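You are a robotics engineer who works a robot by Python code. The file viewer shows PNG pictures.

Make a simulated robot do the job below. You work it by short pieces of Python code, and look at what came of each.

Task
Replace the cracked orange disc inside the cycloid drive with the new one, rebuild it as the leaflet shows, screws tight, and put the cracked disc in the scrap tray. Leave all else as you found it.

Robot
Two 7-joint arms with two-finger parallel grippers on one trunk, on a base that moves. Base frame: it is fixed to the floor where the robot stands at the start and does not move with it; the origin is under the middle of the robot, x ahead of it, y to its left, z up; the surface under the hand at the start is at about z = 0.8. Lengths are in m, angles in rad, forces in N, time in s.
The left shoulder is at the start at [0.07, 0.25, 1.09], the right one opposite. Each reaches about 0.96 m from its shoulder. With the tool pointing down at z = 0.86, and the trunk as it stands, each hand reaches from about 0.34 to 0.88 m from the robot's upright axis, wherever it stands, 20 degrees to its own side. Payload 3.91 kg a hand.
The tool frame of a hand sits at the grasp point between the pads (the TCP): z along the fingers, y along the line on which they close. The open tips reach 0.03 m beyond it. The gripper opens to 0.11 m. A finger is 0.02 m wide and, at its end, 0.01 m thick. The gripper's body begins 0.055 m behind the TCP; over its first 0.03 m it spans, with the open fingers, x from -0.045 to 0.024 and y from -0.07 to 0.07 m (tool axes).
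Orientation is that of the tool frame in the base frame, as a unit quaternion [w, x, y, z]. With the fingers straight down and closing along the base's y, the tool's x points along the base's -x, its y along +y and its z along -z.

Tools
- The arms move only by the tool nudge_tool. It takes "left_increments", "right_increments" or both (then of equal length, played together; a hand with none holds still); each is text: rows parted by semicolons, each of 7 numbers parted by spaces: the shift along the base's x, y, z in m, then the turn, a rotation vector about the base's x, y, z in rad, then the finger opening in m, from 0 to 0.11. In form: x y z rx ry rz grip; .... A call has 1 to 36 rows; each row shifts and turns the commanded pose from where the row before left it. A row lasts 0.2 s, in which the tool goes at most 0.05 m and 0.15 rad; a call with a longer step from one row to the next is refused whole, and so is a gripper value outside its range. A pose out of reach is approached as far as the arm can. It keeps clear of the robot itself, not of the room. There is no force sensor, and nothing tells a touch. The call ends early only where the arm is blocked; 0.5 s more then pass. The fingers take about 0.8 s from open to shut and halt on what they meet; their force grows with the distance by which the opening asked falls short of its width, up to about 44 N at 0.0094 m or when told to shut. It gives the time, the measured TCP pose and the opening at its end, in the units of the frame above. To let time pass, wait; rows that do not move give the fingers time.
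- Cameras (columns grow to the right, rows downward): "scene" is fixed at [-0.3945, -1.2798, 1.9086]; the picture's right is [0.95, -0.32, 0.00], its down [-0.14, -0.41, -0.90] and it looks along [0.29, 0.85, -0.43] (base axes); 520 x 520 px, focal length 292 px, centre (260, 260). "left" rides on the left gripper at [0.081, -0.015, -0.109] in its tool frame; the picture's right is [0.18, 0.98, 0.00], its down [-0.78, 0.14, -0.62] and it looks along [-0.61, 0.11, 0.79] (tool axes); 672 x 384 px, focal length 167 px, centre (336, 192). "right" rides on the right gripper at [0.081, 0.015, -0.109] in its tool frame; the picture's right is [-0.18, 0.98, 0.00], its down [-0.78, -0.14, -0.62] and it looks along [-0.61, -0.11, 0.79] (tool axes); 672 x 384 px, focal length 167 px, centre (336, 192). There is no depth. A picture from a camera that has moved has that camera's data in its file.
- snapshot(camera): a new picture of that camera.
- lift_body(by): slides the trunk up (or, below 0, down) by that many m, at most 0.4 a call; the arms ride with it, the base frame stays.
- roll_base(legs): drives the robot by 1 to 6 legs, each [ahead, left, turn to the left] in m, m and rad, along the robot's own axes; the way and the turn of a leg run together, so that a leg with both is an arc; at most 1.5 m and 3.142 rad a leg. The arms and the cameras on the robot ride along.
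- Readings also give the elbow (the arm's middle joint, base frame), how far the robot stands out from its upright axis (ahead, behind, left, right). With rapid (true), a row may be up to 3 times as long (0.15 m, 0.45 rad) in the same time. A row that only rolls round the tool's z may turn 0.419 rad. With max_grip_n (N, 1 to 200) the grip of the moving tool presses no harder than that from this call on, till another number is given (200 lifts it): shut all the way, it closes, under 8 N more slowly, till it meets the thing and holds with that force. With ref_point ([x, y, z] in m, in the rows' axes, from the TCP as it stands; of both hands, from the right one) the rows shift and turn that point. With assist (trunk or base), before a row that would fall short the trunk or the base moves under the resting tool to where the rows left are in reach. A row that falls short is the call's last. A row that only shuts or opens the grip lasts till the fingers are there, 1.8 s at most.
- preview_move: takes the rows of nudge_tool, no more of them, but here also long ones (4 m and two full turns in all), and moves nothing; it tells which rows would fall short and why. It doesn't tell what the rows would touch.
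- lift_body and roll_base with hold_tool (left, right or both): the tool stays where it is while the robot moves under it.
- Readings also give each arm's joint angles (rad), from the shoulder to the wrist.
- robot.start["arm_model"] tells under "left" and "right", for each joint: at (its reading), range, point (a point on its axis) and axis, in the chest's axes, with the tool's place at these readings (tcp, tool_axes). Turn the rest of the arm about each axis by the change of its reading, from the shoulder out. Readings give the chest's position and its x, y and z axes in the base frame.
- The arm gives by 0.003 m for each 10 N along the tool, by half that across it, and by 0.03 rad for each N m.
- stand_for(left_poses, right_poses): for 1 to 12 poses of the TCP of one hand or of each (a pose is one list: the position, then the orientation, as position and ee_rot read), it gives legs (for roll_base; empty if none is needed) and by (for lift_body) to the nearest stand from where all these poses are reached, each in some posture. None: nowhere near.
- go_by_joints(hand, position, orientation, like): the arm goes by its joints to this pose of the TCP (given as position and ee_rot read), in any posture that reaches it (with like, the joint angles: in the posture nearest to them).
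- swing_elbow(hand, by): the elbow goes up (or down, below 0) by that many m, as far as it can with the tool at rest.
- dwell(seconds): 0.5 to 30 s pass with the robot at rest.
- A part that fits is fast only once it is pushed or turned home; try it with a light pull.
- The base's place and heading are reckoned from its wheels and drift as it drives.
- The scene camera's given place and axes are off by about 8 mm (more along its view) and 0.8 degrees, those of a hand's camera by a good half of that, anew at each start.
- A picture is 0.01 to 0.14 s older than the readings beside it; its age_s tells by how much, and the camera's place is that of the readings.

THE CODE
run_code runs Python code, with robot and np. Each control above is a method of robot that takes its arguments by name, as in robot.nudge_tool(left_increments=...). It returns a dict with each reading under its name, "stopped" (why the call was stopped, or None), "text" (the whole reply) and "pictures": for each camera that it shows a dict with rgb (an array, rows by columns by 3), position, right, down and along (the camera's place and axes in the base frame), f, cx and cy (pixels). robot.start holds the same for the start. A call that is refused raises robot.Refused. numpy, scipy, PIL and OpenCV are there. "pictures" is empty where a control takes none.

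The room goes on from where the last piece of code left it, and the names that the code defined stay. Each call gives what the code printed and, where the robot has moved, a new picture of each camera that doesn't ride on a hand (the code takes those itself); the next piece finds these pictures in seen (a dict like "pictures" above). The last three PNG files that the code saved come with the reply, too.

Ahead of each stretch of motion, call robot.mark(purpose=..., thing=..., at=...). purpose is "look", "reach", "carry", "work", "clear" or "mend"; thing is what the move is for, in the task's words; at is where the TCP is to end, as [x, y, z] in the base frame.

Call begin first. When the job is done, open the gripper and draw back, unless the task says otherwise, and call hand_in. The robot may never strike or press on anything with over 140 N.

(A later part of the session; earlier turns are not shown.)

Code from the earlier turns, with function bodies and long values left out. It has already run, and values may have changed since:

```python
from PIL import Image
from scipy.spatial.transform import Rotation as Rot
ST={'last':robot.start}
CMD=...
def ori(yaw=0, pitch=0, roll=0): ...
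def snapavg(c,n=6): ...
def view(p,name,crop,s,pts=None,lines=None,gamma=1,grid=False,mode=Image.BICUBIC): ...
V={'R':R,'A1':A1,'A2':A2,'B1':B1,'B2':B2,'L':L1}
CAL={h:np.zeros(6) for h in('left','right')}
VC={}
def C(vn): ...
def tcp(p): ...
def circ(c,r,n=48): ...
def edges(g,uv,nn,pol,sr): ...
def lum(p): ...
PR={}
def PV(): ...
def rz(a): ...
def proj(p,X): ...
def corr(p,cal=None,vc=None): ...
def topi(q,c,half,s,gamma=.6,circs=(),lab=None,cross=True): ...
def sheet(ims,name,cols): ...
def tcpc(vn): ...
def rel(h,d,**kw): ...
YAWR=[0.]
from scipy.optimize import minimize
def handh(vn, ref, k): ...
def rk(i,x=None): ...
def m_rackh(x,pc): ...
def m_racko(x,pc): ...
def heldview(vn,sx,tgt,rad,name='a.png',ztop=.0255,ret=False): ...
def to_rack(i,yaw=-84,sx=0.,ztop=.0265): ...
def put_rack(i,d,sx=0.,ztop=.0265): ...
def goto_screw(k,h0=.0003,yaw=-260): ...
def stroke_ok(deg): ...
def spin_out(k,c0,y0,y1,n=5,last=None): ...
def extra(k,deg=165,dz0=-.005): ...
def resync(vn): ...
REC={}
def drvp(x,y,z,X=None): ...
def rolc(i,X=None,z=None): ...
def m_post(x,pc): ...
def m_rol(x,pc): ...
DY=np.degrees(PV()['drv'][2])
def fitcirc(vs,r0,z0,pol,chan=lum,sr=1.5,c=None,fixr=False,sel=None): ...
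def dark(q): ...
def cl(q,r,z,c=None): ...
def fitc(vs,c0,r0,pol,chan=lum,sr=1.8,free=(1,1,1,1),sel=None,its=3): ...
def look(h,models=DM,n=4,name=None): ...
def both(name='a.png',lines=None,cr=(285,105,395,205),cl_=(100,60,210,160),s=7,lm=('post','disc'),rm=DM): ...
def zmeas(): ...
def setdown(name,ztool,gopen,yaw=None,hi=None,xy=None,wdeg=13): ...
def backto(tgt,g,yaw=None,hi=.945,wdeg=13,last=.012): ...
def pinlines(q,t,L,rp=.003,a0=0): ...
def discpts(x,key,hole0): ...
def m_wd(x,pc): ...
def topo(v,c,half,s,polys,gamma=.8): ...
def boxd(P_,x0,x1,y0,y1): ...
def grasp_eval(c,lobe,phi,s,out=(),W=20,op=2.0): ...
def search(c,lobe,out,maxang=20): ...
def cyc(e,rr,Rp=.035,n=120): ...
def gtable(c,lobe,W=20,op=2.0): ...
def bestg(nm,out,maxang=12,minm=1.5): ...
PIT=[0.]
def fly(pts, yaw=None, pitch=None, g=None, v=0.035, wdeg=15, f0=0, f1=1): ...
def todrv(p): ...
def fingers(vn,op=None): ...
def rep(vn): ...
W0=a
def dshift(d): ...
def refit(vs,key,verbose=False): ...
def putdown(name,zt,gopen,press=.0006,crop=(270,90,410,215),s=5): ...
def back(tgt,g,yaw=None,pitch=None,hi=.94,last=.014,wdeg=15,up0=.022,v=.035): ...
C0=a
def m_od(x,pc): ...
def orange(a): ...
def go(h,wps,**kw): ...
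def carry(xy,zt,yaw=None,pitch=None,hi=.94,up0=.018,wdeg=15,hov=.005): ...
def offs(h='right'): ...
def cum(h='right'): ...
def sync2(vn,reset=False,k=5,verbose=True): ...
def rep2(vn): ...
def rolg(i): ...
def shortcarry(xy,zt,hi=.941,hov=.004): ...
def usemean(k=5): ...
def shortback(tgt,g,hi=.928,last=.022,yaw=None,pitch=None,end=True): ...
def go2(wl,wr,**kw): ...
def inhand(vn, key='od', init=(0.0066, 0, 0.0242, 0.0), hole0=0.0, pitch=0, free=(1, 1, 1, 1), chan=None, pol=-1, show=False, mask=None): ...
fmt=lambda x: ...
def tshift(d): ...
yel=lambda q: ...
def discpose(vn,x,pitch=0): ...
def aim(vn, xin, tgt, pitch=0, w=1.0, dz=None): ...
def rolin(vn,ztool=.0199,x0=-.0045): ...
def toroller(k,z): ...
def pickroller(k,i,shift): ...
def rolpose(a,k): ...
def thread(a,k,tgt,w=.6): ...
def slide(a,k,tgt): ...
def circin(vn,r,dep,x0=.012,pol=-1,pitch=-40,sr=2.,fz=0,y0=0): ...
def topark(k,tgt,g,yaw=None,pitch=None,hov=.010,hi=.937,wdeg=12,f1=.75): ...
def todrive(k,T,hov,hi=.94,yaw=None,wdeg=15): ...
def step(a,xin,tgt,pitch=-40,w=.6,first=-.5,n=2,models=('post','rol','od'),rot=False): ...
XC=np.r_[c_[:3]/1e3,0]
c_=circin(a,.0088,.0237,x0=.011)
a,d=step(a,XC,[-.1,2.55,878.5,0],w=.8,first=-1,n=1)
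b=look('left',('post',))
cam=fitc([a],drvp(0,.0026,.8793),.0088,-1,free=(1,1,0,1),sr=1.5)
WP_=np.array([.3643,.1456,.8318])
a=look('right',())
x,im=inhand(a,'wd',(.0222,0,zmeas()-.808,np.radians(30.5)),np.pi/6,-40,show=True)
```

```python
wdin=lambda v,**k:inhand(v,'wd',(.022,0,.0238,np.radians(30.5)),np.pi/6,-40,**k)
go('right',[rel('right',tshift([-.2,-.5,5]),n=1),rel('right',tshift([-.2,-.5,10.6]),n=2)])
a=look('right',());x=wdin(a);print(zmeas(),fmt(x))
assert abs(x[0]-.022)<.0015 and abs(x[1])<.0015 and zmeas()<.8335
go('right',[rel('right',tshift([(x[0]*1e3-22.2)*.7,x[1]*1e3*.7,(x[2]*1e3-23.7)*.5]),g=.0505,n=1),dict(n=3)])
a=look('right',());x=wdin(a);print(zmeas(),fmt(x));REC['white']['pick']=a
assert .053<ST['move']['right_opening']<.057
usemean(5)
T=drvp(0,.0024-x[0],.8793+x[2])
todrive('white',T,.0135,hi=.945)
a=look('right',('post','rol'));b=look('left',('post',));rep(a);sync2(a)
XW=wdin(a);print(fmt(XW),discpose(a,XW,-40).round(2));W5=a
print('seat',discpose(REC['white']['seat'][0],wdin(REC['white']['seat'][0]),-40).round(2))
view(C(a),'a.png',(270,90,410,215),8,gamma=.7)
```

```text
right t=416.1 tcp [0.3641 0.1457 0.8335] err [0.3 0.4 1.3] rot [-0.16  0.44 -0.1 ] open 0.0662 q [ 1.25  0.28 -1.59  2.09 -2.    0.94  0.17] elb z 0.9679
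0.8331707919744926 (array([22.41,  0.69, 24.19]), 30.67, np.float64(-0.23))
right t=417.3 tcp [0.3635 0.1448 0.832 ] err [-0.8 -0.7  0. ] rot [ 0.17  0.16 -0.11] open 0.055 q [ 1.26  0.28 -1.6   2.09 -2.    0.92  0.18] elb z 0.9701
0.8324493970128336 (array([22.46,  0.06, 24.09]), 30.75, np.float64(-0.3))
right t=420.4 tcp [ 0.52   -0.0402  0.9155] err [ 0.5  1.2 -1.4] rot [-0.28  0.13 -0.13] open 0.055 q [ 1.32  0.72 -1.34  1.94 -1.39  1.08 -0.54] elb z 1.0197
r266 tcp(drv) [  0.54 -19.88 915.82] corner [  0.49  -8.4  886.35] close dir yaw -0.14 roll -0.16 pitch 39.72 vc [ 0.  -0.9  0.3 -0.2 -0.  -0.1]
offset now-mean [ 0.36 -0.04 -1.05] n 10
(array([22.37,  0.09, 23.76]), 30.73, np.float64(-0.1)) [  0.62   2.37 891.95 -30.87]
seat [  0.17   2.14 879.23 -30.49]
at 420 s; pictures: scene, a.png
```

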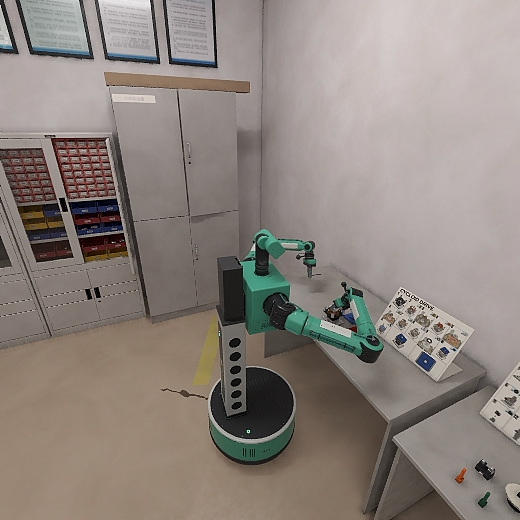

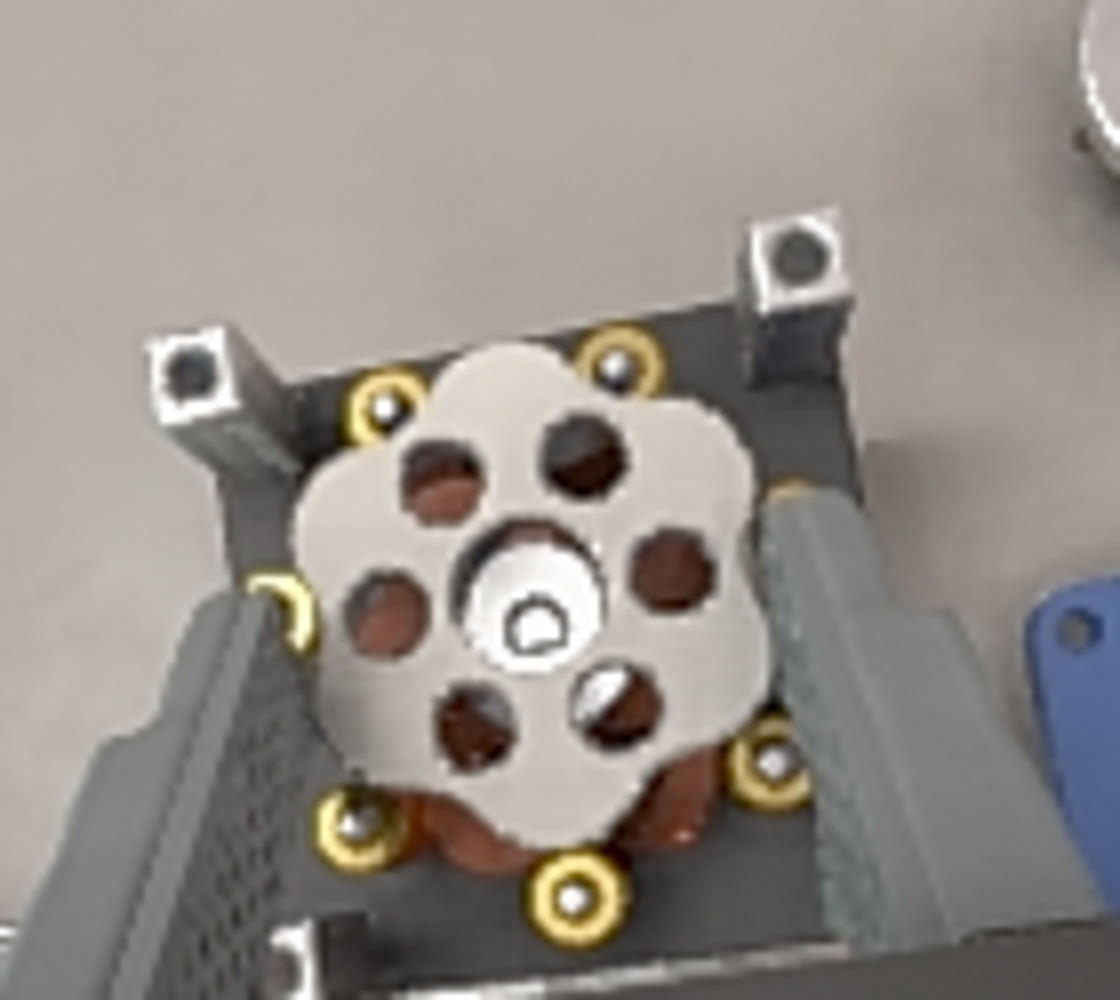

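```python
def step(a,xin,tgt,pitch=-40,w=.6,first=-.5,n=2,models=('post','rol'),rot=False):
    s,r_=aim(a,xin,tgt,pitch,w=w)
    if rot:
        off=tshift(xin[:3])*1e3;s=s-(rz(np.radians(r_))@off-off);YAWR[0]+=r_
    R_=ori(YAWR[0],PIT[0])
    go('right',[rel('right',[s[0],s[1],first],R=R_,n=1),rel('right',s,n=n)])
    a=look('right',models);sync2(a);d=discpose(a,xin,pitch);print('shift',s.round(2),round(r_,2),'->',d.round(2));return a,d
WT=[-.05,2.35,0,-30.2]
a,d=step(W5,XW,[-.05,2.35,888.4,-30.2],rot=True,w=.6,first=-1.5,n=1)
print(fmt(wdin(a)))
```

```text
right t=421.2 tcp [ 0.5195 -0.0398  0.9124] err [ 0.1  1.3 -0.4] rot [ 0.13 -0.01 -0.36] open 0.055 q [ 1.31  0.72 -1.34  1.94 -1.39  1.08 -0.55] elb z 1.0178
offset now-mean [-0.07  0.03 -0.37] n 11
shift [-0.26 -0.08 -3.98] 0.67 -> [ -0.18   2.68 888.43 -30.43]
(array([22.36,  0.1 , 23.72]), 30.78, np.float64(-0.09))
at 421 s; pictures: scene
```

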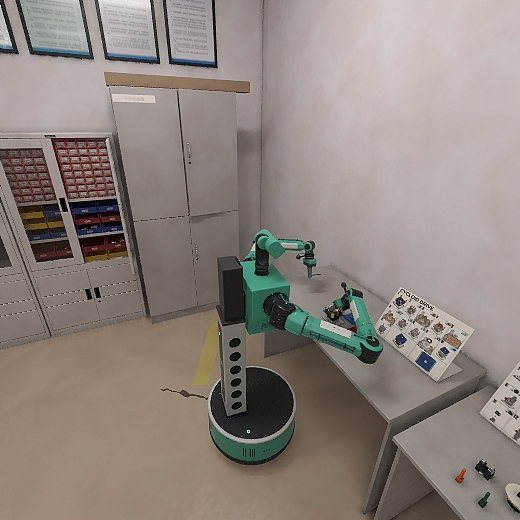

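```python
a,d=step(a,XW,[-.05,2.35,884.6,-30.2],rot=True,w=.7,first=-.3,n=2)
x=wdin(a);print(fmt(x));b=look('left',('post',))
view(C(a),'a.png',(270,90,410,215),8,gamma=.7)
view(C(b),'b.png',(70,55,170,155),9,gamma=.7)
```

```text
right t=422.2 tcp [ 0.5173 -0.0414  0.9085] err [-2.3  0.  -0.1] rot [ 0.13  0.15 -0.04] open 0.055 q [ 1.31  0.72 -1.34  1.94 -1.38  1.08 -0.57] elb z 1.0163
offset now-mean [-0.2  -0.41  0.08] n 12
shift [ 0.23 -0.3  -3.94] 0.23 -> [ -0.48   1.83 884.81 -29.88]
(array([22.23,  0.2 , 22.46]), 30.93, np.float64(-0.16))
at 422 s; pictures: scene, a.png, b.png
```

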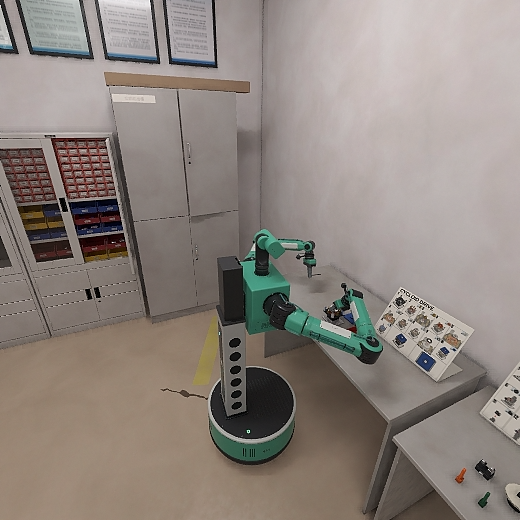

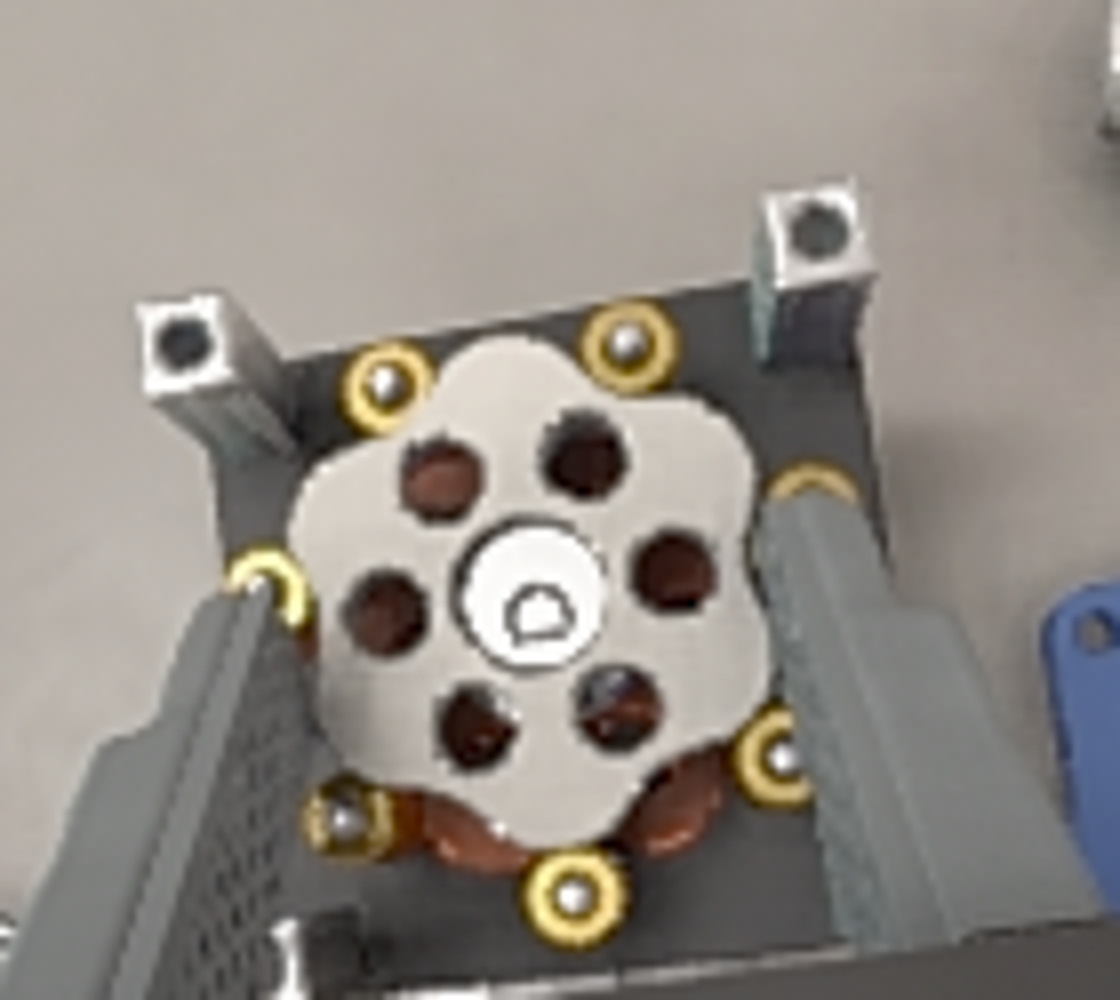

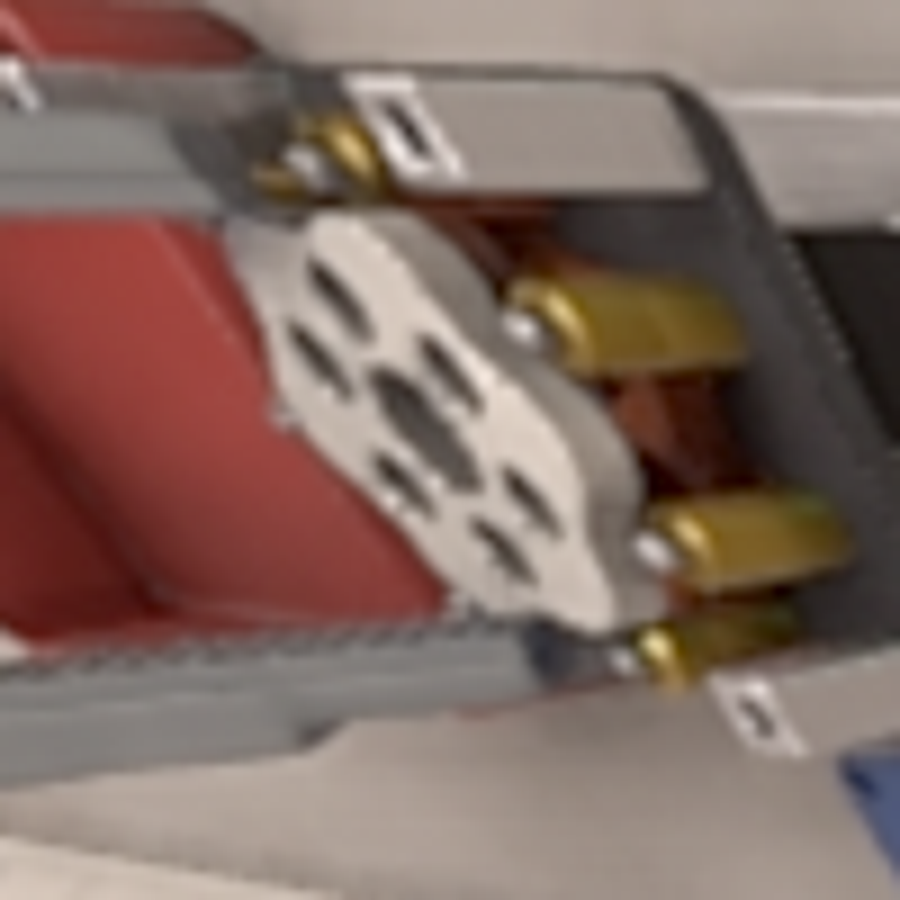

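```python
def disc6(views,x0,hole0=np.pi/6,chan=lum,pol=-1,its=(2.5,2,1.5,1.5),showv=None):
    # disc pose in the drive frame: x,y,z (top centre), tilt about x, tilt about y, turn
    X=PV();e,rr,Rh,rh=X['prof'];p,nn=cyc(e,rr,n=120);u=circ([0,0,0],1,20);ub=circ([0,0,0],1,30)
    P0=np.vstack([p]+[rz(hole0+k*np.pi/3)@[Rh,0,0]+u*rh for k in range(6)]+[ub*.0094]);N_0=np.vstack([nn]+[-u]*6+[-ub])
    x=np.r_[x0,np.zeros(len(views))].astype(float);D=rz(X['drv'][2]);o=np.r_[X['drv'][:2],0]
    def pts(x,j):
        M=D@Rot.from_rotvec([x[3],x[4],0]).as_matrix()@rz(x[5]);return (P0+N_0*x[6+j])@M.T+o+D@x[:3],N_0@M.T
    sc=np.r_[[1e-3]*3,[1e-2]*3,[1e-3]*len(views)]
    for sr in its:
        A=[];B=[];W=[]
        for j,v in enumerate(views):
            q=C(v);P_,N_=pts(x,j);uv=proj(q,P_);tg=proj(q,P_+np.cross([0,0,1],N_)*1e-4)-uv;n2=np.c_[tg[:,1],-tg[:,0]];n2/=np.linalg.norm(n2,axis=1)[:,None]
            n2*=np.sign(((proj(q,P_+N_*1e-4)-uv)*n2).sum(1))[:,None]
            d,w=edges(chan(q),uv,n2,pol,sr);w=np.maximum(np.minimum(w,np.percentile(w,70)),0);w/=w.max()
            A.append(np.stack([((proj(q,pts(x+np.eye(len(x))[i]*sc,j)[0])-uv)*n2).sum(1) for i in range(len(x))],1));B.append(d);W.append(w)
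        A=np.vstack(A);B=np.concatenate(B);W=np.concatenate(W);ww=W
        for k in range(8):
            dx=np.linalg.solve(A.T@(A*ww[:,None])+np.eye(len(x))*1e-3,A.T@(ww*B));e_=B-A@dx;ww=W/(1+(e_/.3)**2)
        x=x+dx*sc
    return np.round(np.r_[x[:3]*1e3,np.degrees(x[3:6]),x[6:]*1e3],2)
W6,W6l=a,b
print('now',disc6([a],[-.0005,.0018,.886,.08,0,np.radians(30)]),disc6([a,b],[-.0005,.0018,.886,.08,0,np.radians(30)]))
print('hover',disc6([W5],[.0006,.0024,.892,0,0,np.radians(29.2)]),disc6([W5,'l267'],[.0006,.0024,.892,0,0,np.radians(29.2)]))
print('seat',disc6([REC['white']['seat'][0]],[0,.002,.8793,0,0,np.radians(29.5)]),disc6(REC['white']['seat'],[0,.002,.8793,0,0,np.radians(29.5)]))
cam=fitc([a],drvp(0,.0026,.8793),.0088,-1,free=(1,1,0,1),sr=1.);print('cam',np.round(todrv(cam[:3])*1e3,2),cam[3])
```

```text
now [ -0.44   1.76 885.08   3.83   0.26  29.87  -0.16] [ -0.34   1.76 885.38   2.74   0.01  29.94  -0.15   0.69]
hover [  0.61   2.38 891.63   0.88   0.03  29.21  -0.12] [  0.78   2.42 891.9   -0.59   0.18  29.28  -0.09   0.66]
seat [  0.13   2.14 879.04   0.64  -0.37  29.45  -0.11] [  0.3    2.02 879.82  -0.17  -0.43  29.61  -0.15   0.4 ]
cam [ -0.27   2.55 879.3 ] 0.008629436826447685
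at 422 s; pictures: none, as the robot has not moved
```

```python
t,Rt=tcpc(W6);cw=drvp(-.0004,.00176,.8852);off=cw-t
dR=Rot.from_rotvec(np.radians(-2.6)*dshift([1,0,0]))
own=(t-CMD['right']['p'])*1e3
s=dshift([.35,.6,0])+own*.2+(off-dR.apply(off))*1e3;print(s,own)
PIT[0]=-37.4;YAWR[0]-=.2
go('right',[rel('right',s+[0,0,0],R=ori(YAWR[0],PIT[0]),n=1),rel('right',s+[0,0,-3.2],n=2)])
a=look('right',('post','rol'));b=look('left',('post',));rep(a)
print('now',disc6([a],[0,.0023,.882,.0,0,np.radians(29.8)]),disc6([a,b],[0,.0023,.882,.0,0,np.radians(29.8)]))
view(C(a),'a.png',(270,80,410,205),8,gamma=.7)
view(C(b),'b.png',(70,55,170,155),9,gamma=.7)
```

```text
[0.1399 1.6243 1.0056] [-0.1969 -0.4135  0.0775]
right t=423.2 tcp [ 0.519  -0.0399  0.9065] err [-0.6 -0.   0.3] rot [-0.21  0.02 -0.27] open 0.055 q [ 1.33  0.7  -1.36  1.94 -1.42  1.1  -0.52] elb z 1.0238
r271 tcp(drv) [ -0.39 -18.95 906.25] corner [ -0.49  -8.79 876.31] close dir yaw 0.41 roll -0.04 pitch 37.19 vc [-0.1 -0.4 -0.3 -0.1 -0.  -0.2]
now [ -0.44   2.13 881.95   1.    -0.5   29.26  -0.19] [ -0.27   2.2  881.96   0.2   -0.22  29.41  -0.18   0.71]
at 423 s; pictures: scene, a.png, b.png
```

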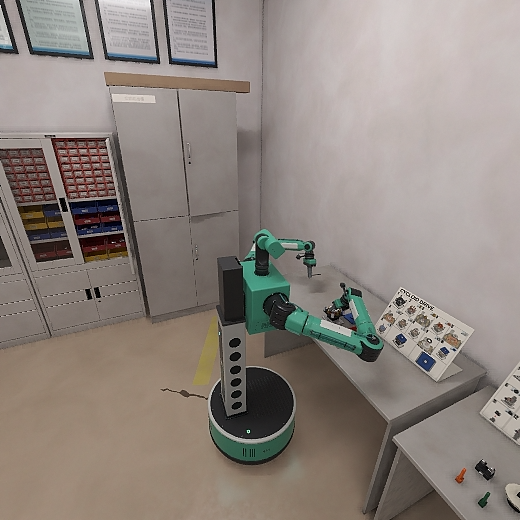

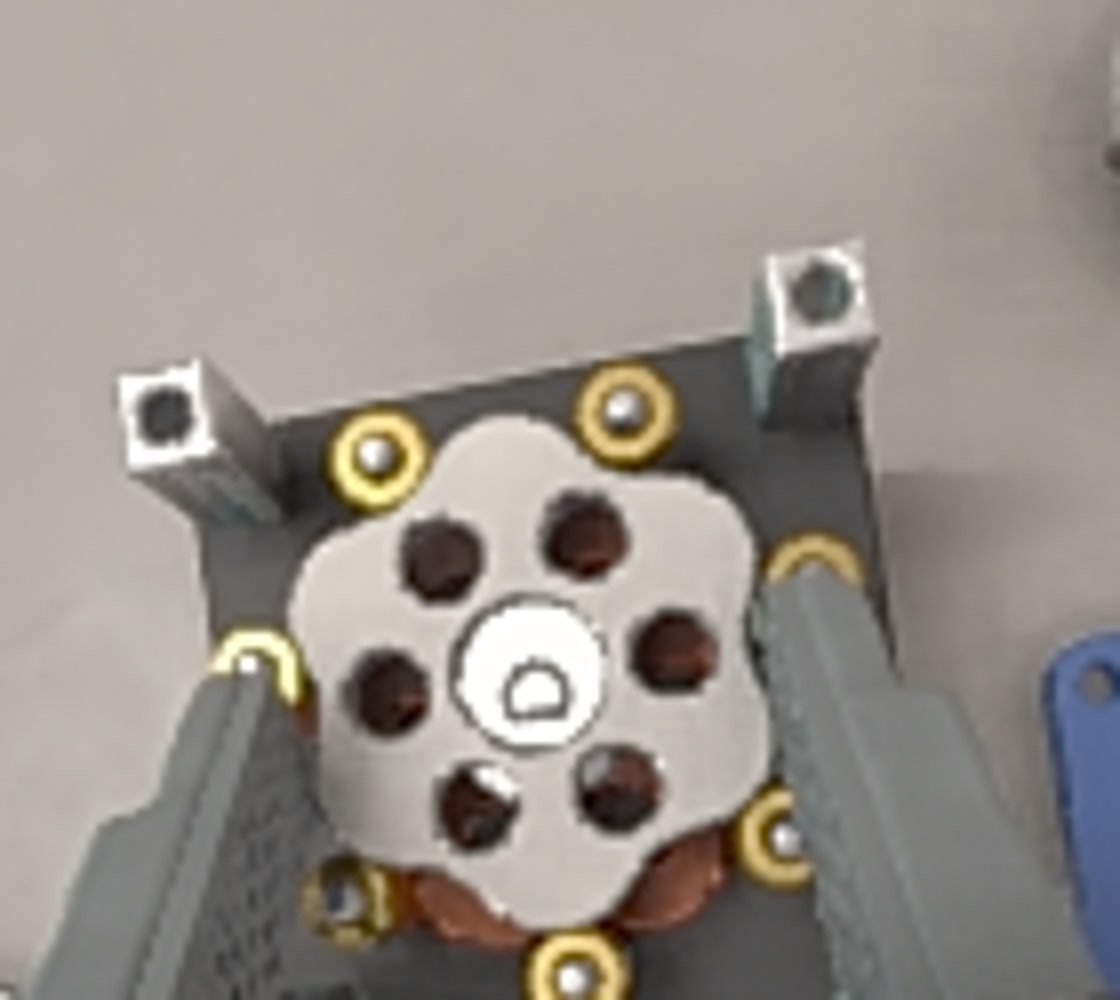

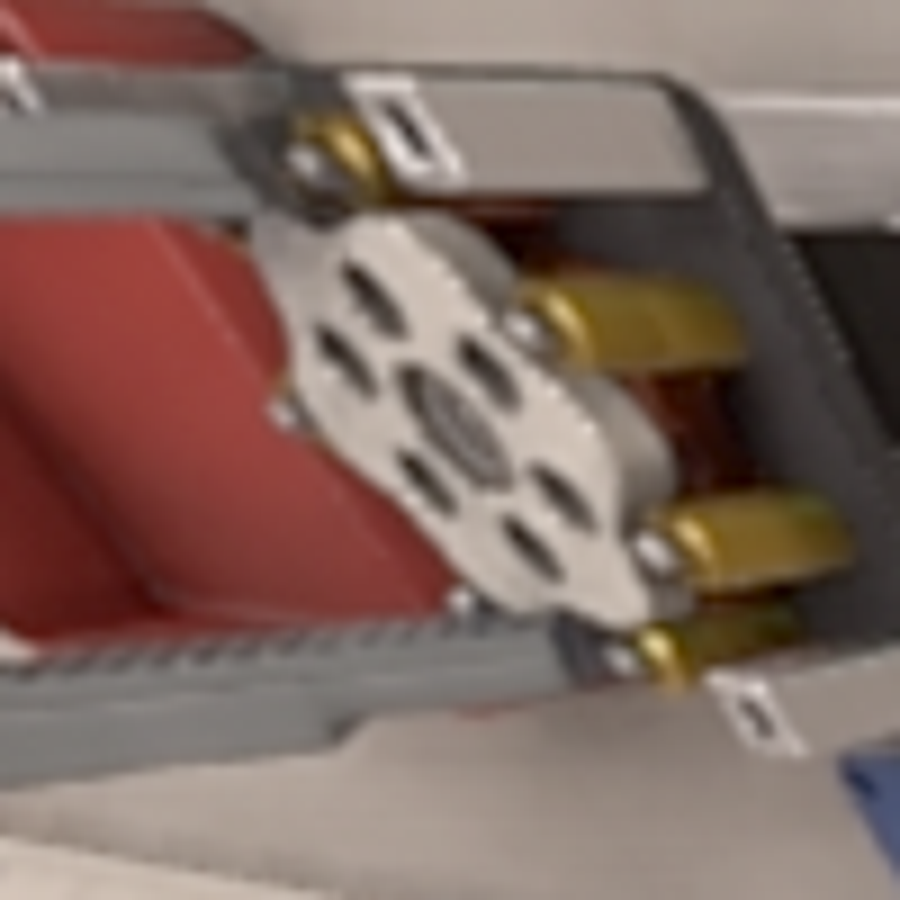

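```python
YAWR[0]+=.3
go('right',[rel('right',dshift([.4,.15,-2.9]),R=ori(YAWR[0],PIT[0]),n=2)])
a=look('right',('post','rol'));b=look('left',('post',));rep(a)
d=disc6([a,b],[0,.0023,.8795,.0,0,np.radians(29.8)]);print(d)
assert d[2]<880.5
robot.mark(purpose='clear',thing='white disc',at=list(CMD['right']['p']+[0,0,.02]))
go('right',[dict(g=.063,n=1),rel('right',[0,0,8],n=1),rel('right',[0,0,22],n=1)],quiet=True)
a=look('right',('post','rol'));b=look('left',('post',));W9,W9l=a,b;sync2(a,True)
print(disc6([a],[0,.0023,.8793,.0,0,np.radians(29.8)]),disc6([a,b],[0,.0023,.8793,.0,0,np.radians(29.8)]))
sheet([topi(C(v),drvp(0,0,.8793),.045,6200,gamma=.7) for v in(W0,a)],'a.png',2)
view(C(b),'b.png',(70,55,170,155),9,gamma=.7)
```

```text
right t=423.8 tcp [ 0.52   -0.0409  0.9047] err [-0.1 -1.2  1.4] rot [-0.29  0.12 -0.05] open 0.055 q [ 1.33  0.7  -1.36  1.93 -1.41  1.11 -0.54] elb z 1.0196
r273 tcp(drv) [  0.47 -19.26 904.06] corner [  0.23  -9.13 874.1 ] close dir yaw 0.95 roll -0.14 pitch 37.13 vc [-0.2  0.4 -0.7  0.  -0.1 -0.1]
[  0.31   1.85 879.81  -0.06  -0.02  29.92  -0.19   0.54]
offset now-mean [0. 0. 0.] n 1
[  0.25   2.09 879.06  -0.13   1.01  30.21  -0.11] [  0.25   2.06 879.36  -0.3   -0.19  30.2   -0.13   0.41]
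at 425 s; pictures: scene, a.png, b.png
```

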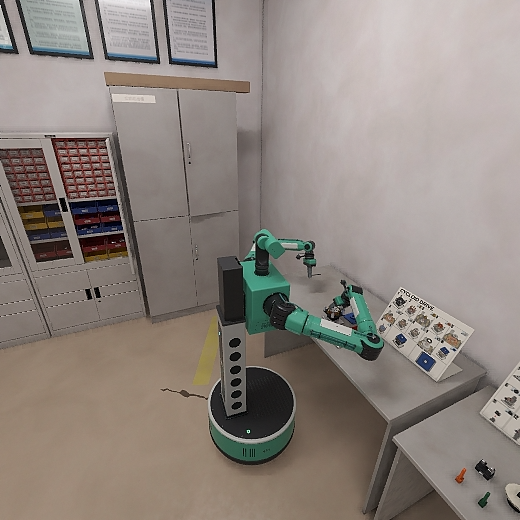

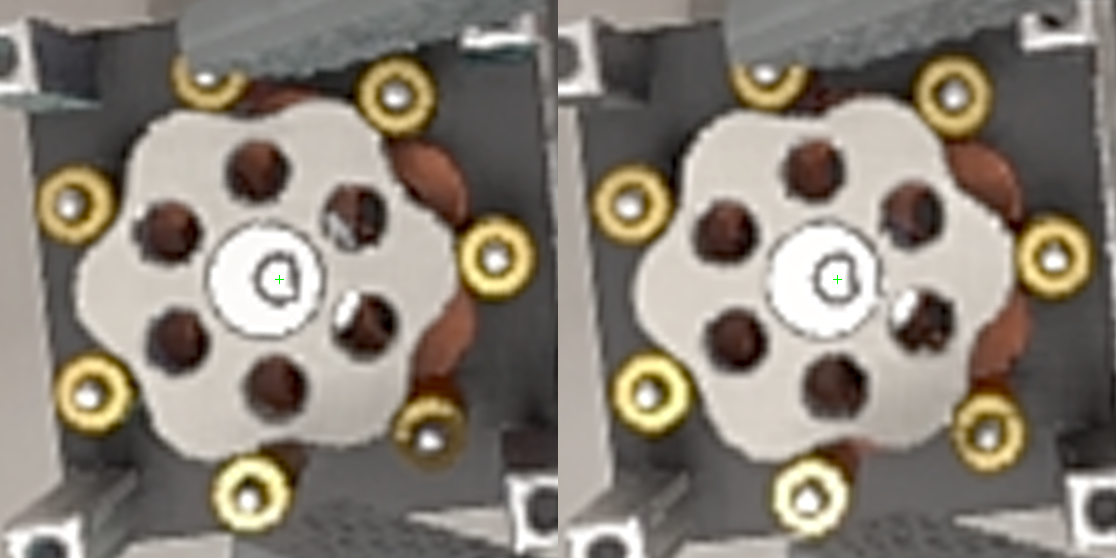

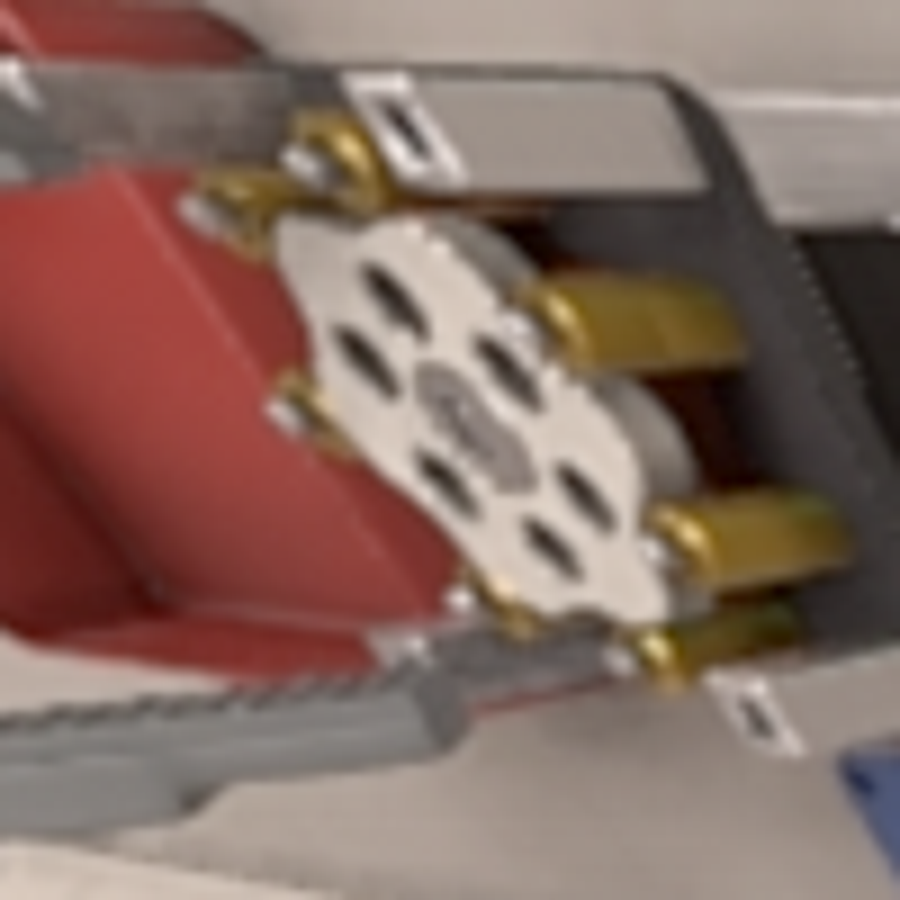

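```python
PR['wd'][0][:]=[*drvp(.00025,.00206,0)[:2],np.radians(DY+30.2),.8793]
Y0=REC['flange']['yaw'];FP_=np.array([.6292,.0758,.8600])
p0=CMD['right']['p'].copy();robot.mark(purpose='reach',thing='output flange',at=list(FP_))
wp=fly([p0+[.01,.01,.01],np.r_[p0[:2]*.3+FP_[:2]*.7,.935],np.r_[FP_[:2],.91],FP_+[0,0,.035]],yaw=Y0,pitch=0,g=.030,v=.03,wdeg=15,f1=.85)+[dict(p=FP_+[0,0,.024],n=1)]
go('right',wp,rapid=True)
a=look('right',());F5=a;print(zmeas())
sheet([np.array(view(V[v],None,(290,115,390,215),6,gamma=.8)) for v in(REC['flange']['park']['v'],REC['flange']['park']['open'],REC['flange']['seat'][0],a)],'a.png',2)
print([ (v,np.round(np.array(V[v]['read']['right_position'])*1e3,1),np.round(tcp(V[v])[0]*1e3,1)) for v in(REC['flange']['park']['v'],REC['flange']['park']['open'],a)])
```

```text
right t=427.3 tcp [0.6304 0.0757 0.8842] err [ 1.2 -0.1  0.2] rot [0.03 0.19 0.03] open 0.0301 q [ 1.53  0.08 -1.55  1.27 -1.62  1.57 -2.05] elb z 1.0778
0.8842624821647391
[('r158', array([629.6,  75.3, 859.7]), array([628.9,  76.2, 859.7])), ('r159', array([627.1,  74.6, 858.5]), array([629.1,  76.3, 859.6])), ('r277', array([629.1,  76.2, 884.3]), array([630.4,  75.7, 884.2]))]
at 427 s; pictures: scene, a.png
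```

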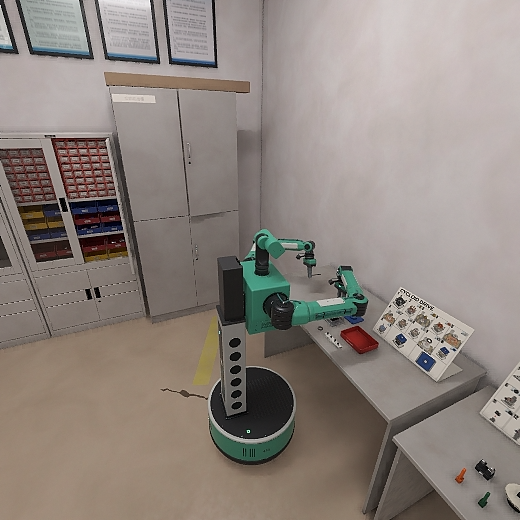

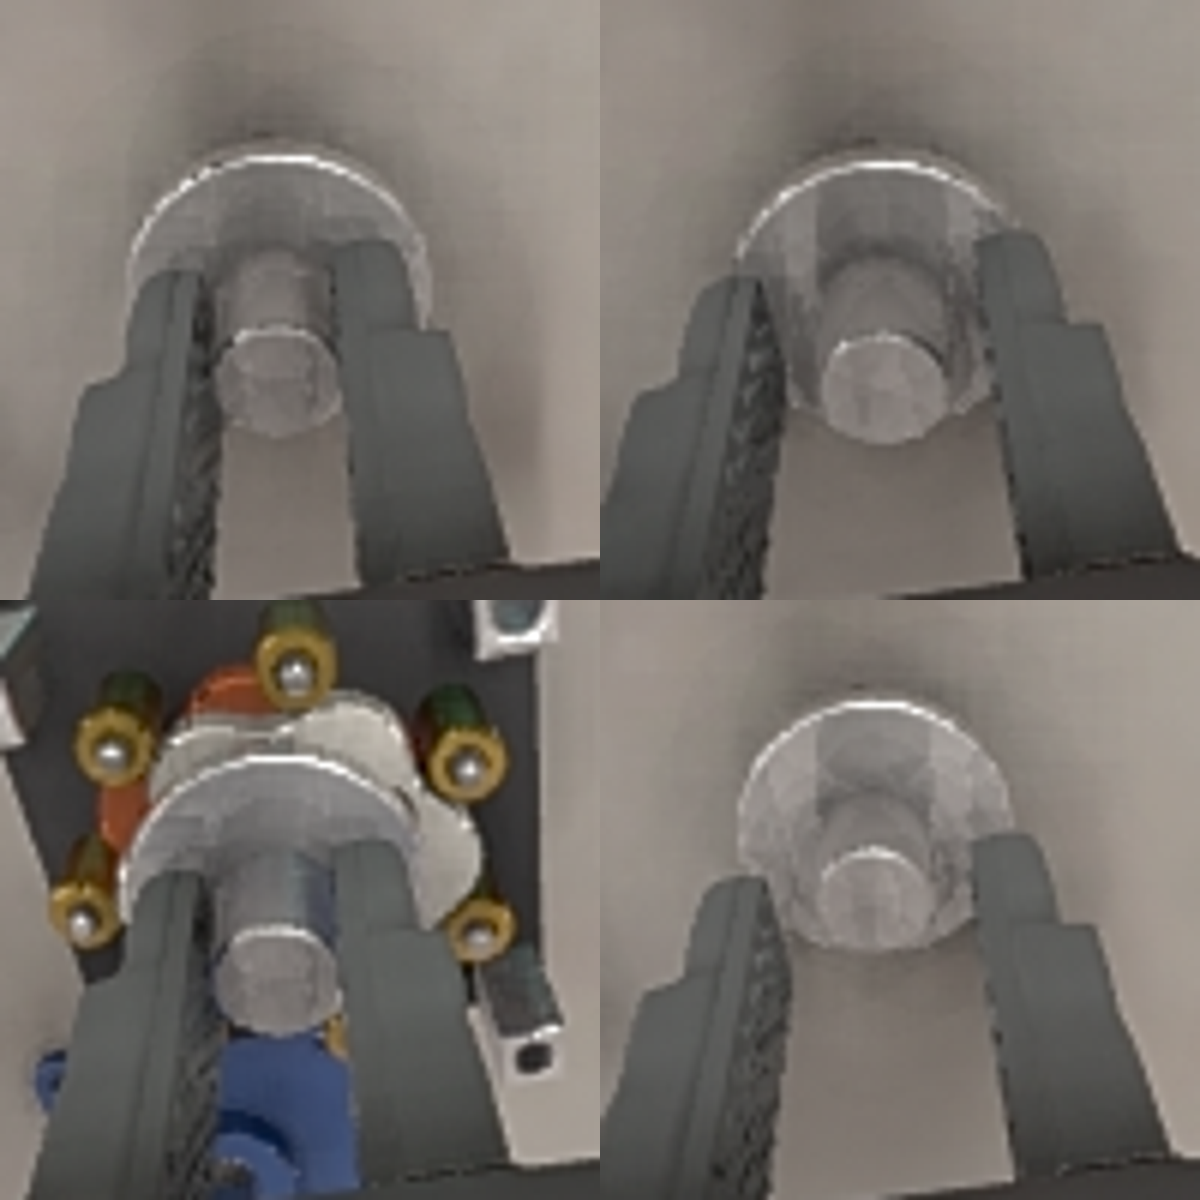

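```python
from scipy.ndimage import map_coordinates,gaussian_filter
def ridge(vn,r,dep,x0=0.,y0=0.,span=65,free_r=False,pitch=0,a0=0):
    q=corr(V[vn],CAL['right'],np.zeros(6));t,Rt=tcp(V[vn]);Rl_=Rt*Rot.from_euler('y',pitch,degrees=True);g=lum(q);g=gaussian_filter(g,.5)-gaussian_filter(g,2.)
    an=np.radians(a0+np.linspace(-span,span,60));u=np.c_[np.cos(an),np.sin(an),0*an]
    def f_(z):
        rr=z[2]*1e-3 if free_r else r
        uv=proj(q,t+Rl_.apply(u*rr+[z[0]*1e-3,z[1]*1e-3,dep]));return -map_coordinates(g,[uv[:,1]-.5,uv[:,0]-.5],order=1).mean()
    best=min(([x0*1e3+dx,y0*1e3+dy,r*1e3] for dx in np.arange(-3,3.1,.5) for dy in np.arange(-3,3.1,.5)),key=f_)
    o=minimize(f_,best,method='Nelder-Mead',options=dict(initial_simplex=np.array(best)+np.r_[[[0,0,0]],np.eye(3)*.3],xatol=.005));return np.round(np.r_[o.x[:2],o.x[2] if free_r else r*1e3,-o.fun],2)
FV=[REC['flange']['seat'][0]]+[u_[1] for u_ in REC['flange']['up']]+[REC['flange']['park']['v'],REC['flange']['park']['open']]
for v in FV: print(v,ridge(v,.0222,.035,free_r=True),ridge(v,.0222,.035),ridge(v,.0095,.011,span=75))
print('hover',ridge(F5,.0222,zmeas()-.8247),ridge(F5,.0095,zmeas()-.8487,span=75))
```

```text
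r150 [-0.78 -0.09 24.33 38.77] [ 1.53 -0.25 22.2  32.79] [-1.54  0.01  9.5  18.93]
r152 [-1.16 -0.18 24.7  41.55] [ 1.51 -0.14 22.2  33.54] [-1.6   0.    9.5  17.22]
r154 [-0.77 -0.09 24.34 39.59] [ 1.59 -0.13 22.2  33.79] [-1.61  0.02  9.5  17.91]
r156 [-0.79 -0.1  24.34 39.43] [ 1.51 -0.14 22.2  33.7 ] [-1.51 -0.17  9.5  16.97]
r158 [-1.27 -0.08 24.83 37.44] [ 1.61 -0.25 22.2  30.98] [-1.6   0.01  9.5   9.75]
r159 [-1.35  0.35 23.87 32.94] [ 0.45  0.34 22.2  30.23] [-2.73 -0.38  9.5  10.93]
hover [ 1.43 -0.91 22.2  34.86] [-1.61 -1.02  9.5  19.37]
at 427 s; pictures: none, as the robot has not moved
```

```python
go('right',[rel('right',tshift([0,-.7,14]),n=1),rel('right',tshift([0,-.7,24.4]),n=2,g=.025)])
a=look('right',());z=zmeas();r1=ridge(a,.0222,z-.8247);print(z,r1,ridge(a,.0095,z-.8487,span=75))
assert abs(r1[1])<1.5 and abs(r1[0]-1.5)<2
go('right',[rel('right',tshift([(r1[0]-1.5)*.6,(r1[1]+.15)*.8,0]),n=1),dict(g=.013,n=1),dict(n=1)])
a=look('right',());z2=zmeas();zz=(z+z2)/2;REC['flange']['pick']=a
r1=ridge(a,.0222,zz-.8247);print(z2,r1,ridge(a,.0095,zz-.8487,span=75))
assert .017<ST['move']['right_opening']<.021
p0=CMD['right']['p'].copy();T=drvp(0,0,.920)
robot.mark(purpose='carry',thing='output flange',at=list(T))
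up=p0+[0,0,.02];CMD['right']['p']=up
wp=[dict(p=up,n=1)]+fly([p0+[0,0,.06],np.r_[p0[:2]*.85+T[:2]*.15,.95],np.r_[p0[:2]*.4+T[:2]*.6,.958],np.r_[T[:2],.955]],v=.03)+[dict(p=np.r_[T[:2],.9435],n=2)]
CMD['right']['p']=p0;go('right',wp,rapid=True)
a=look('right',('post','rol'));b=look('left',('post',));rep2(a);sync2(a,True);F6,F6l=a,b
print(ridge(a,.0222,zz-.8247),ridge(a,.0095,zz-.8487,span=75))
for v in FV[:4]: rep2(v)
sheet([np.array(view(C(v),None,(290,100,390,205),6,gamma=.8)) for v in(FV[2],a)],'a.png',2)
view(C(b),'b.png',(55,55,165,155),9,gamma=.7)
```

```text
right t=428.3 tcp [0.6291 0.0757 0.8602] err [-0.2  0.6  0.6] rot [ 0.01  0.1  -0.  ] open 0.0251 q [ 1.5   0.08 -1.57  1.27 -1.64  1.54 -2.05] elb z 1.0638
0.8599274405607866 [ 1.29 -0.02 22.2  30.36] [-1.7  -0.78  9.5  13.89]
right t=429.1 tcp [0.6288 0.0761 0.8601] err [-0.6  0.9  0.5] rot [-0.06  0.12 -0.01] open 0.0186 q [ 1.5   0.08 -1.57  1.27 -1.64  1.54 -2.05] elb z 1.0649
0.8599148172136513 [ 0.96 -0.41 22.2  25.67] [-1.81 -0.72  9.5  13.76]
right t=431.6 tcp [ 0.5166 -0.0213  0.9436] err [-0.9  0.1  0.1] rot [-0.06  0.23  0.08] open 0.0186 q [ 1.61  0.39 -1.5   1.83 -1.51  1.65 -1.8 ] elb z 1.1084
r280 tips(drv) [  0.35   0.89 913.13] yaw 90.21 z axis lean [-0.23 -0.03] vc [ 1.3  0.8 -0.4]
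offset now-mean [0. 0. 0.] n 1
[ 1.03 -0.39 22.2  34.07] [-1.73 -0.99  9.5  22.2 ]
r150 tips(drv) [ -0.47  -1.06 889.96] yaw 90.07 z axis lean [-0.17 -0.25] vc [ 0.2 -0.9 -0.3]
r152 tips(drv) [ -0.47  -0.94 902.12] yaw 90.14 z axis lean [-0.11 -0.04] vc [ 0.1 -0.5 -0.3]
r154 tips(drv) [ -0.2   -0.11 917.09] yaw 90.09 z axis lean [-0.11 -0.2 ] vc [ 0.4 -0.6 -0. ]
r156 tips(drv) [ -0.15  -0.96 933.42] yaw 90.17 z axis lean [-0.1  -0.03] vc [ 0.7 -1.3 -0.7]
at 432 s; pictures: scene, a.png, b.png
```

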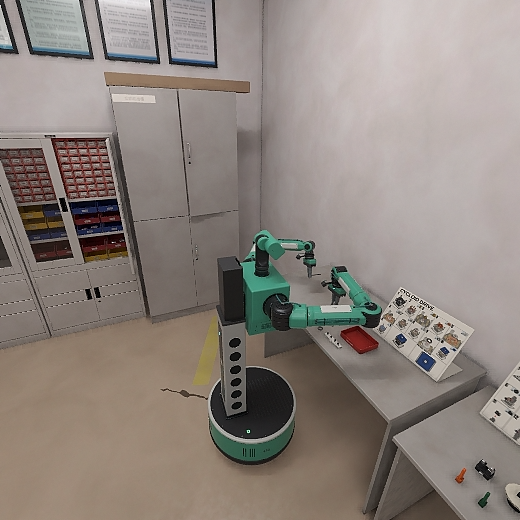

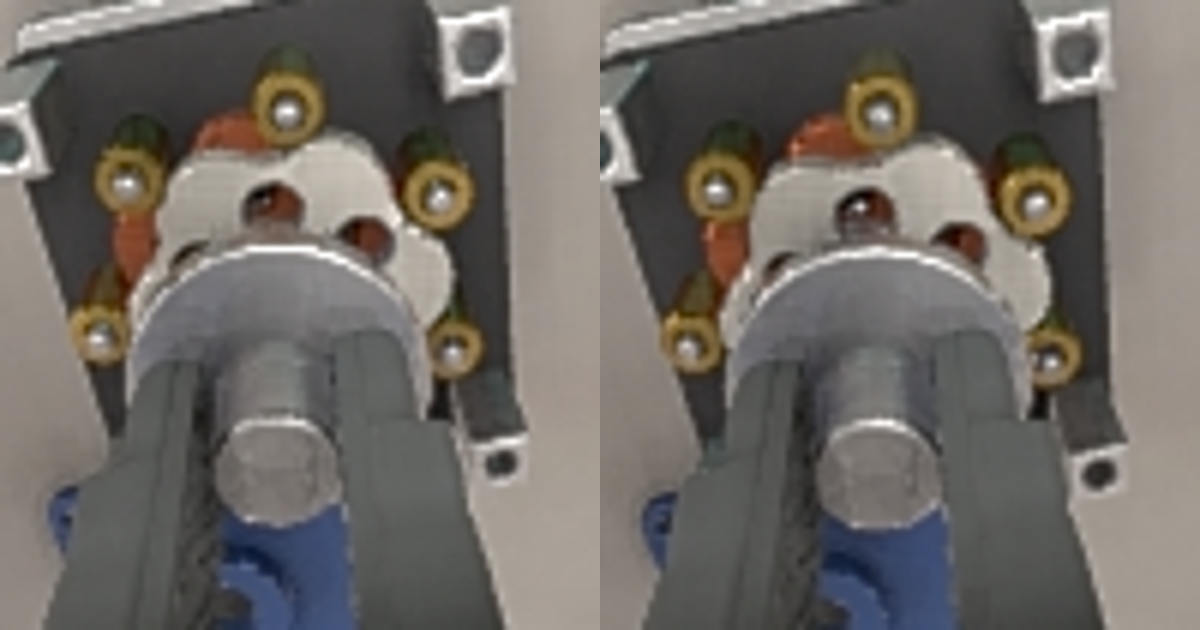

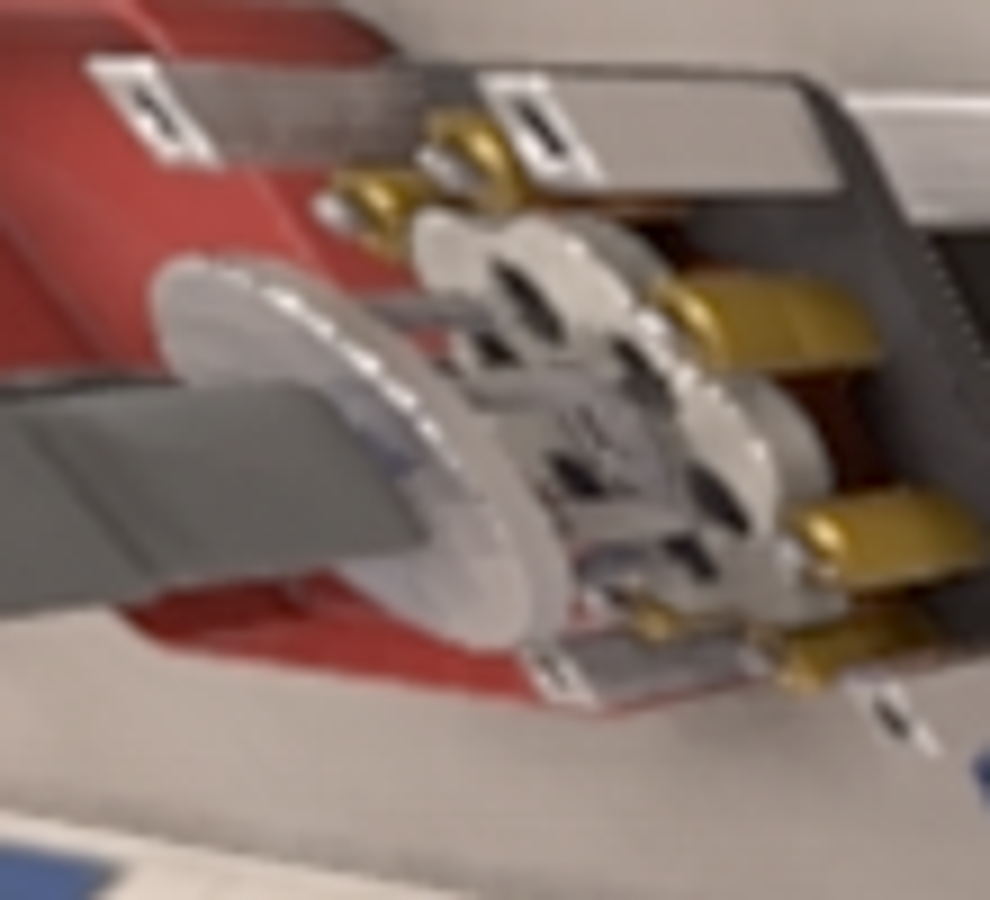

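```python
XF=ridge(F6,.02433,.0352,x0=-.001);print(XF);XF=np.array([XF[0]/1e3,XF[1]/1e3,.0352,0])
def flpose(v): 
    t,Rt=tcpc(v);return np.r_[todrv(t+Rt.apply([XF[0],XF[1],.0586]))*1e3]
print('pin tips centre',flpose(F6).round(2))
V['lz3']=snapavg('left',16);VC['lz3']=VC[F6l]
def pinl(q,v,rot):
    t,Rt=tcpc(v);out=[]
    for k in range(6):
        c_=np.array([XF[0],XF[1],0])+rz(np.radians(60*k+rot))@[.0175,0,0]
        out.append(proj(q,t+Rt.apply(np.array([c_+[0,0,.040],c_+[0,0,.0586]]))))
    return out
ims=[np.array(view(C('lz3'),None,(75,72,140,130),9,gamma=g_,lines=l_,mode=Image.LANCZOS)) for g_,l_ in((1.2,None),(1.2,pinl(C('lz3'),F6,0)))]
b0=REC['flange']['up'][1][2];a0=REC['flange']['up'][1][1];XF_=XF.copy();XF[:2]=[-.0008,-.0001]
ims+=[np.array(view(C(b0),None,(125,80,190,138),9,gamma=g_,lines=l_,mode=Image.LANCZOS)) for g_,l_ in((1.2,None),(1.2,pinl(C(b0),a0,0)))];XF=XF_
sheet(ims,'a.png',2)
```

```text
[-1.34 -0.44 24.33 37.54]
pin tips centre [  1.57   0.44 884.53]
at 432 s; pictures: a.png
```

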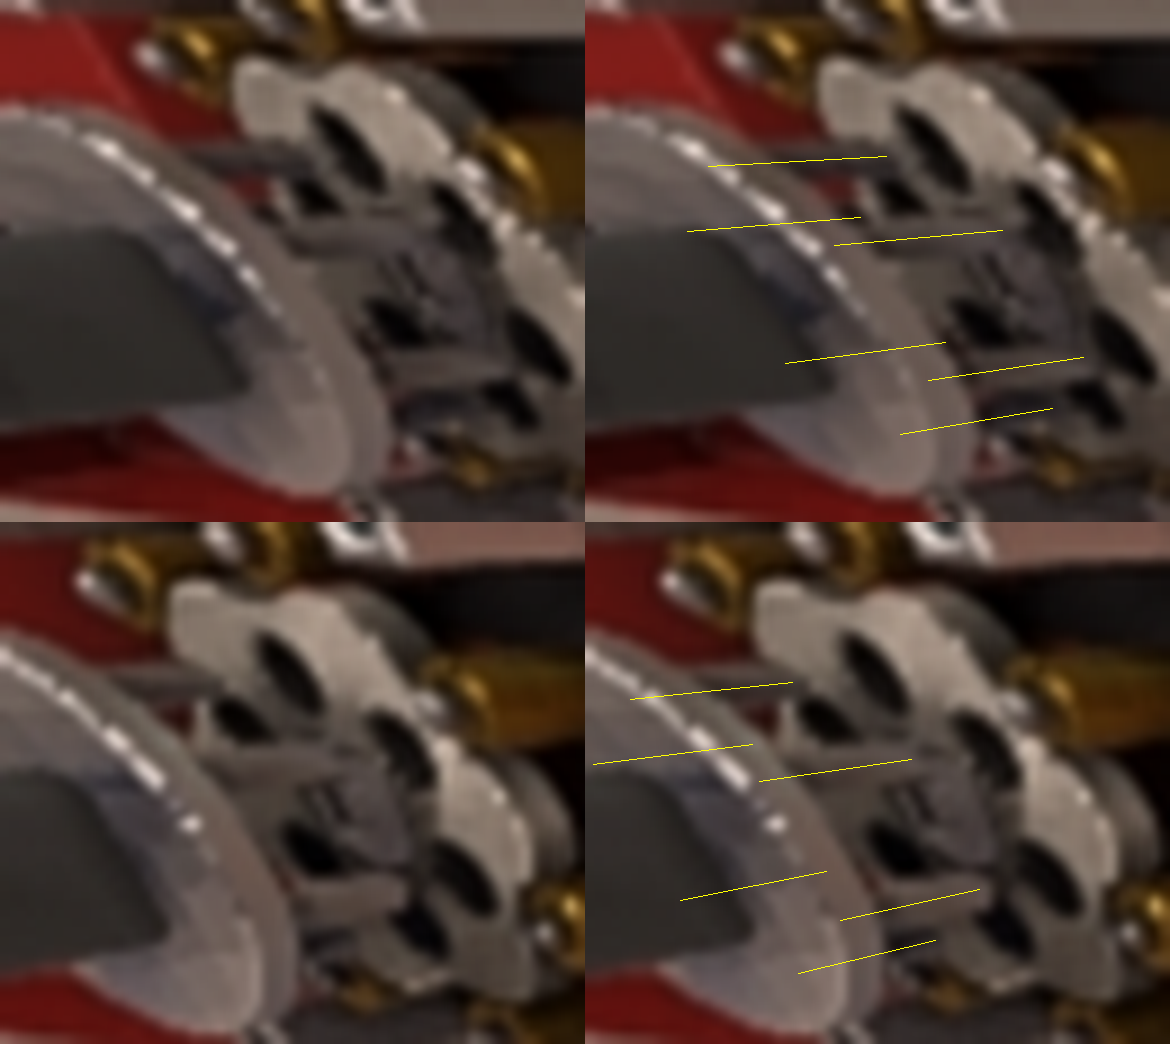

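```python
def fstep(a,tgt,w=.7,first=-1,n=2):
    d=flpose(a);own=(tcpc(a)[0]-CMD['right']['p'])*1e3;s=dshift(np.array(tgt)-d)+own*(1-w)
    go('right',[rel('right',[s[0],s[1],first],n=1),rel('right',s,n=n)])
    a=look('right',('post','rol'));sync2(a);print('shift',s.round(2),'->',flpose(a).round(2),ridge(a,.02433,.0352,x0=-.001));return a
a=fstep(F6,[.1,-.1,869.0],first=-2,n=3)
b=look('left',('post',))
view(C(a),'a.png',(280,100,400,205),8,gamma=.8)
view(C(b),'b.png',(55,55,165,155),9,gamma=.7)
```

```text
right t=432.7 tcp [ 0.5184 -0.0207  0.929 ] err [1.9 0.4 1.4] rot [-0.01  0.19  0.08] open 0.0186 q [ 1.59  0.4  -1.51  1.84 -1.53  1.63 -1.8 ] elb z 1.0962
offset now-mean [ 0.81 -0.04  0.33] n 2
shift [ -1.41  -0.69 -15.53] -> [  1.73  -0.31 869.65] [-1.35 -0.51 24.33 32.77]
at 433 s; pictures: scene, a.png, b.png
```

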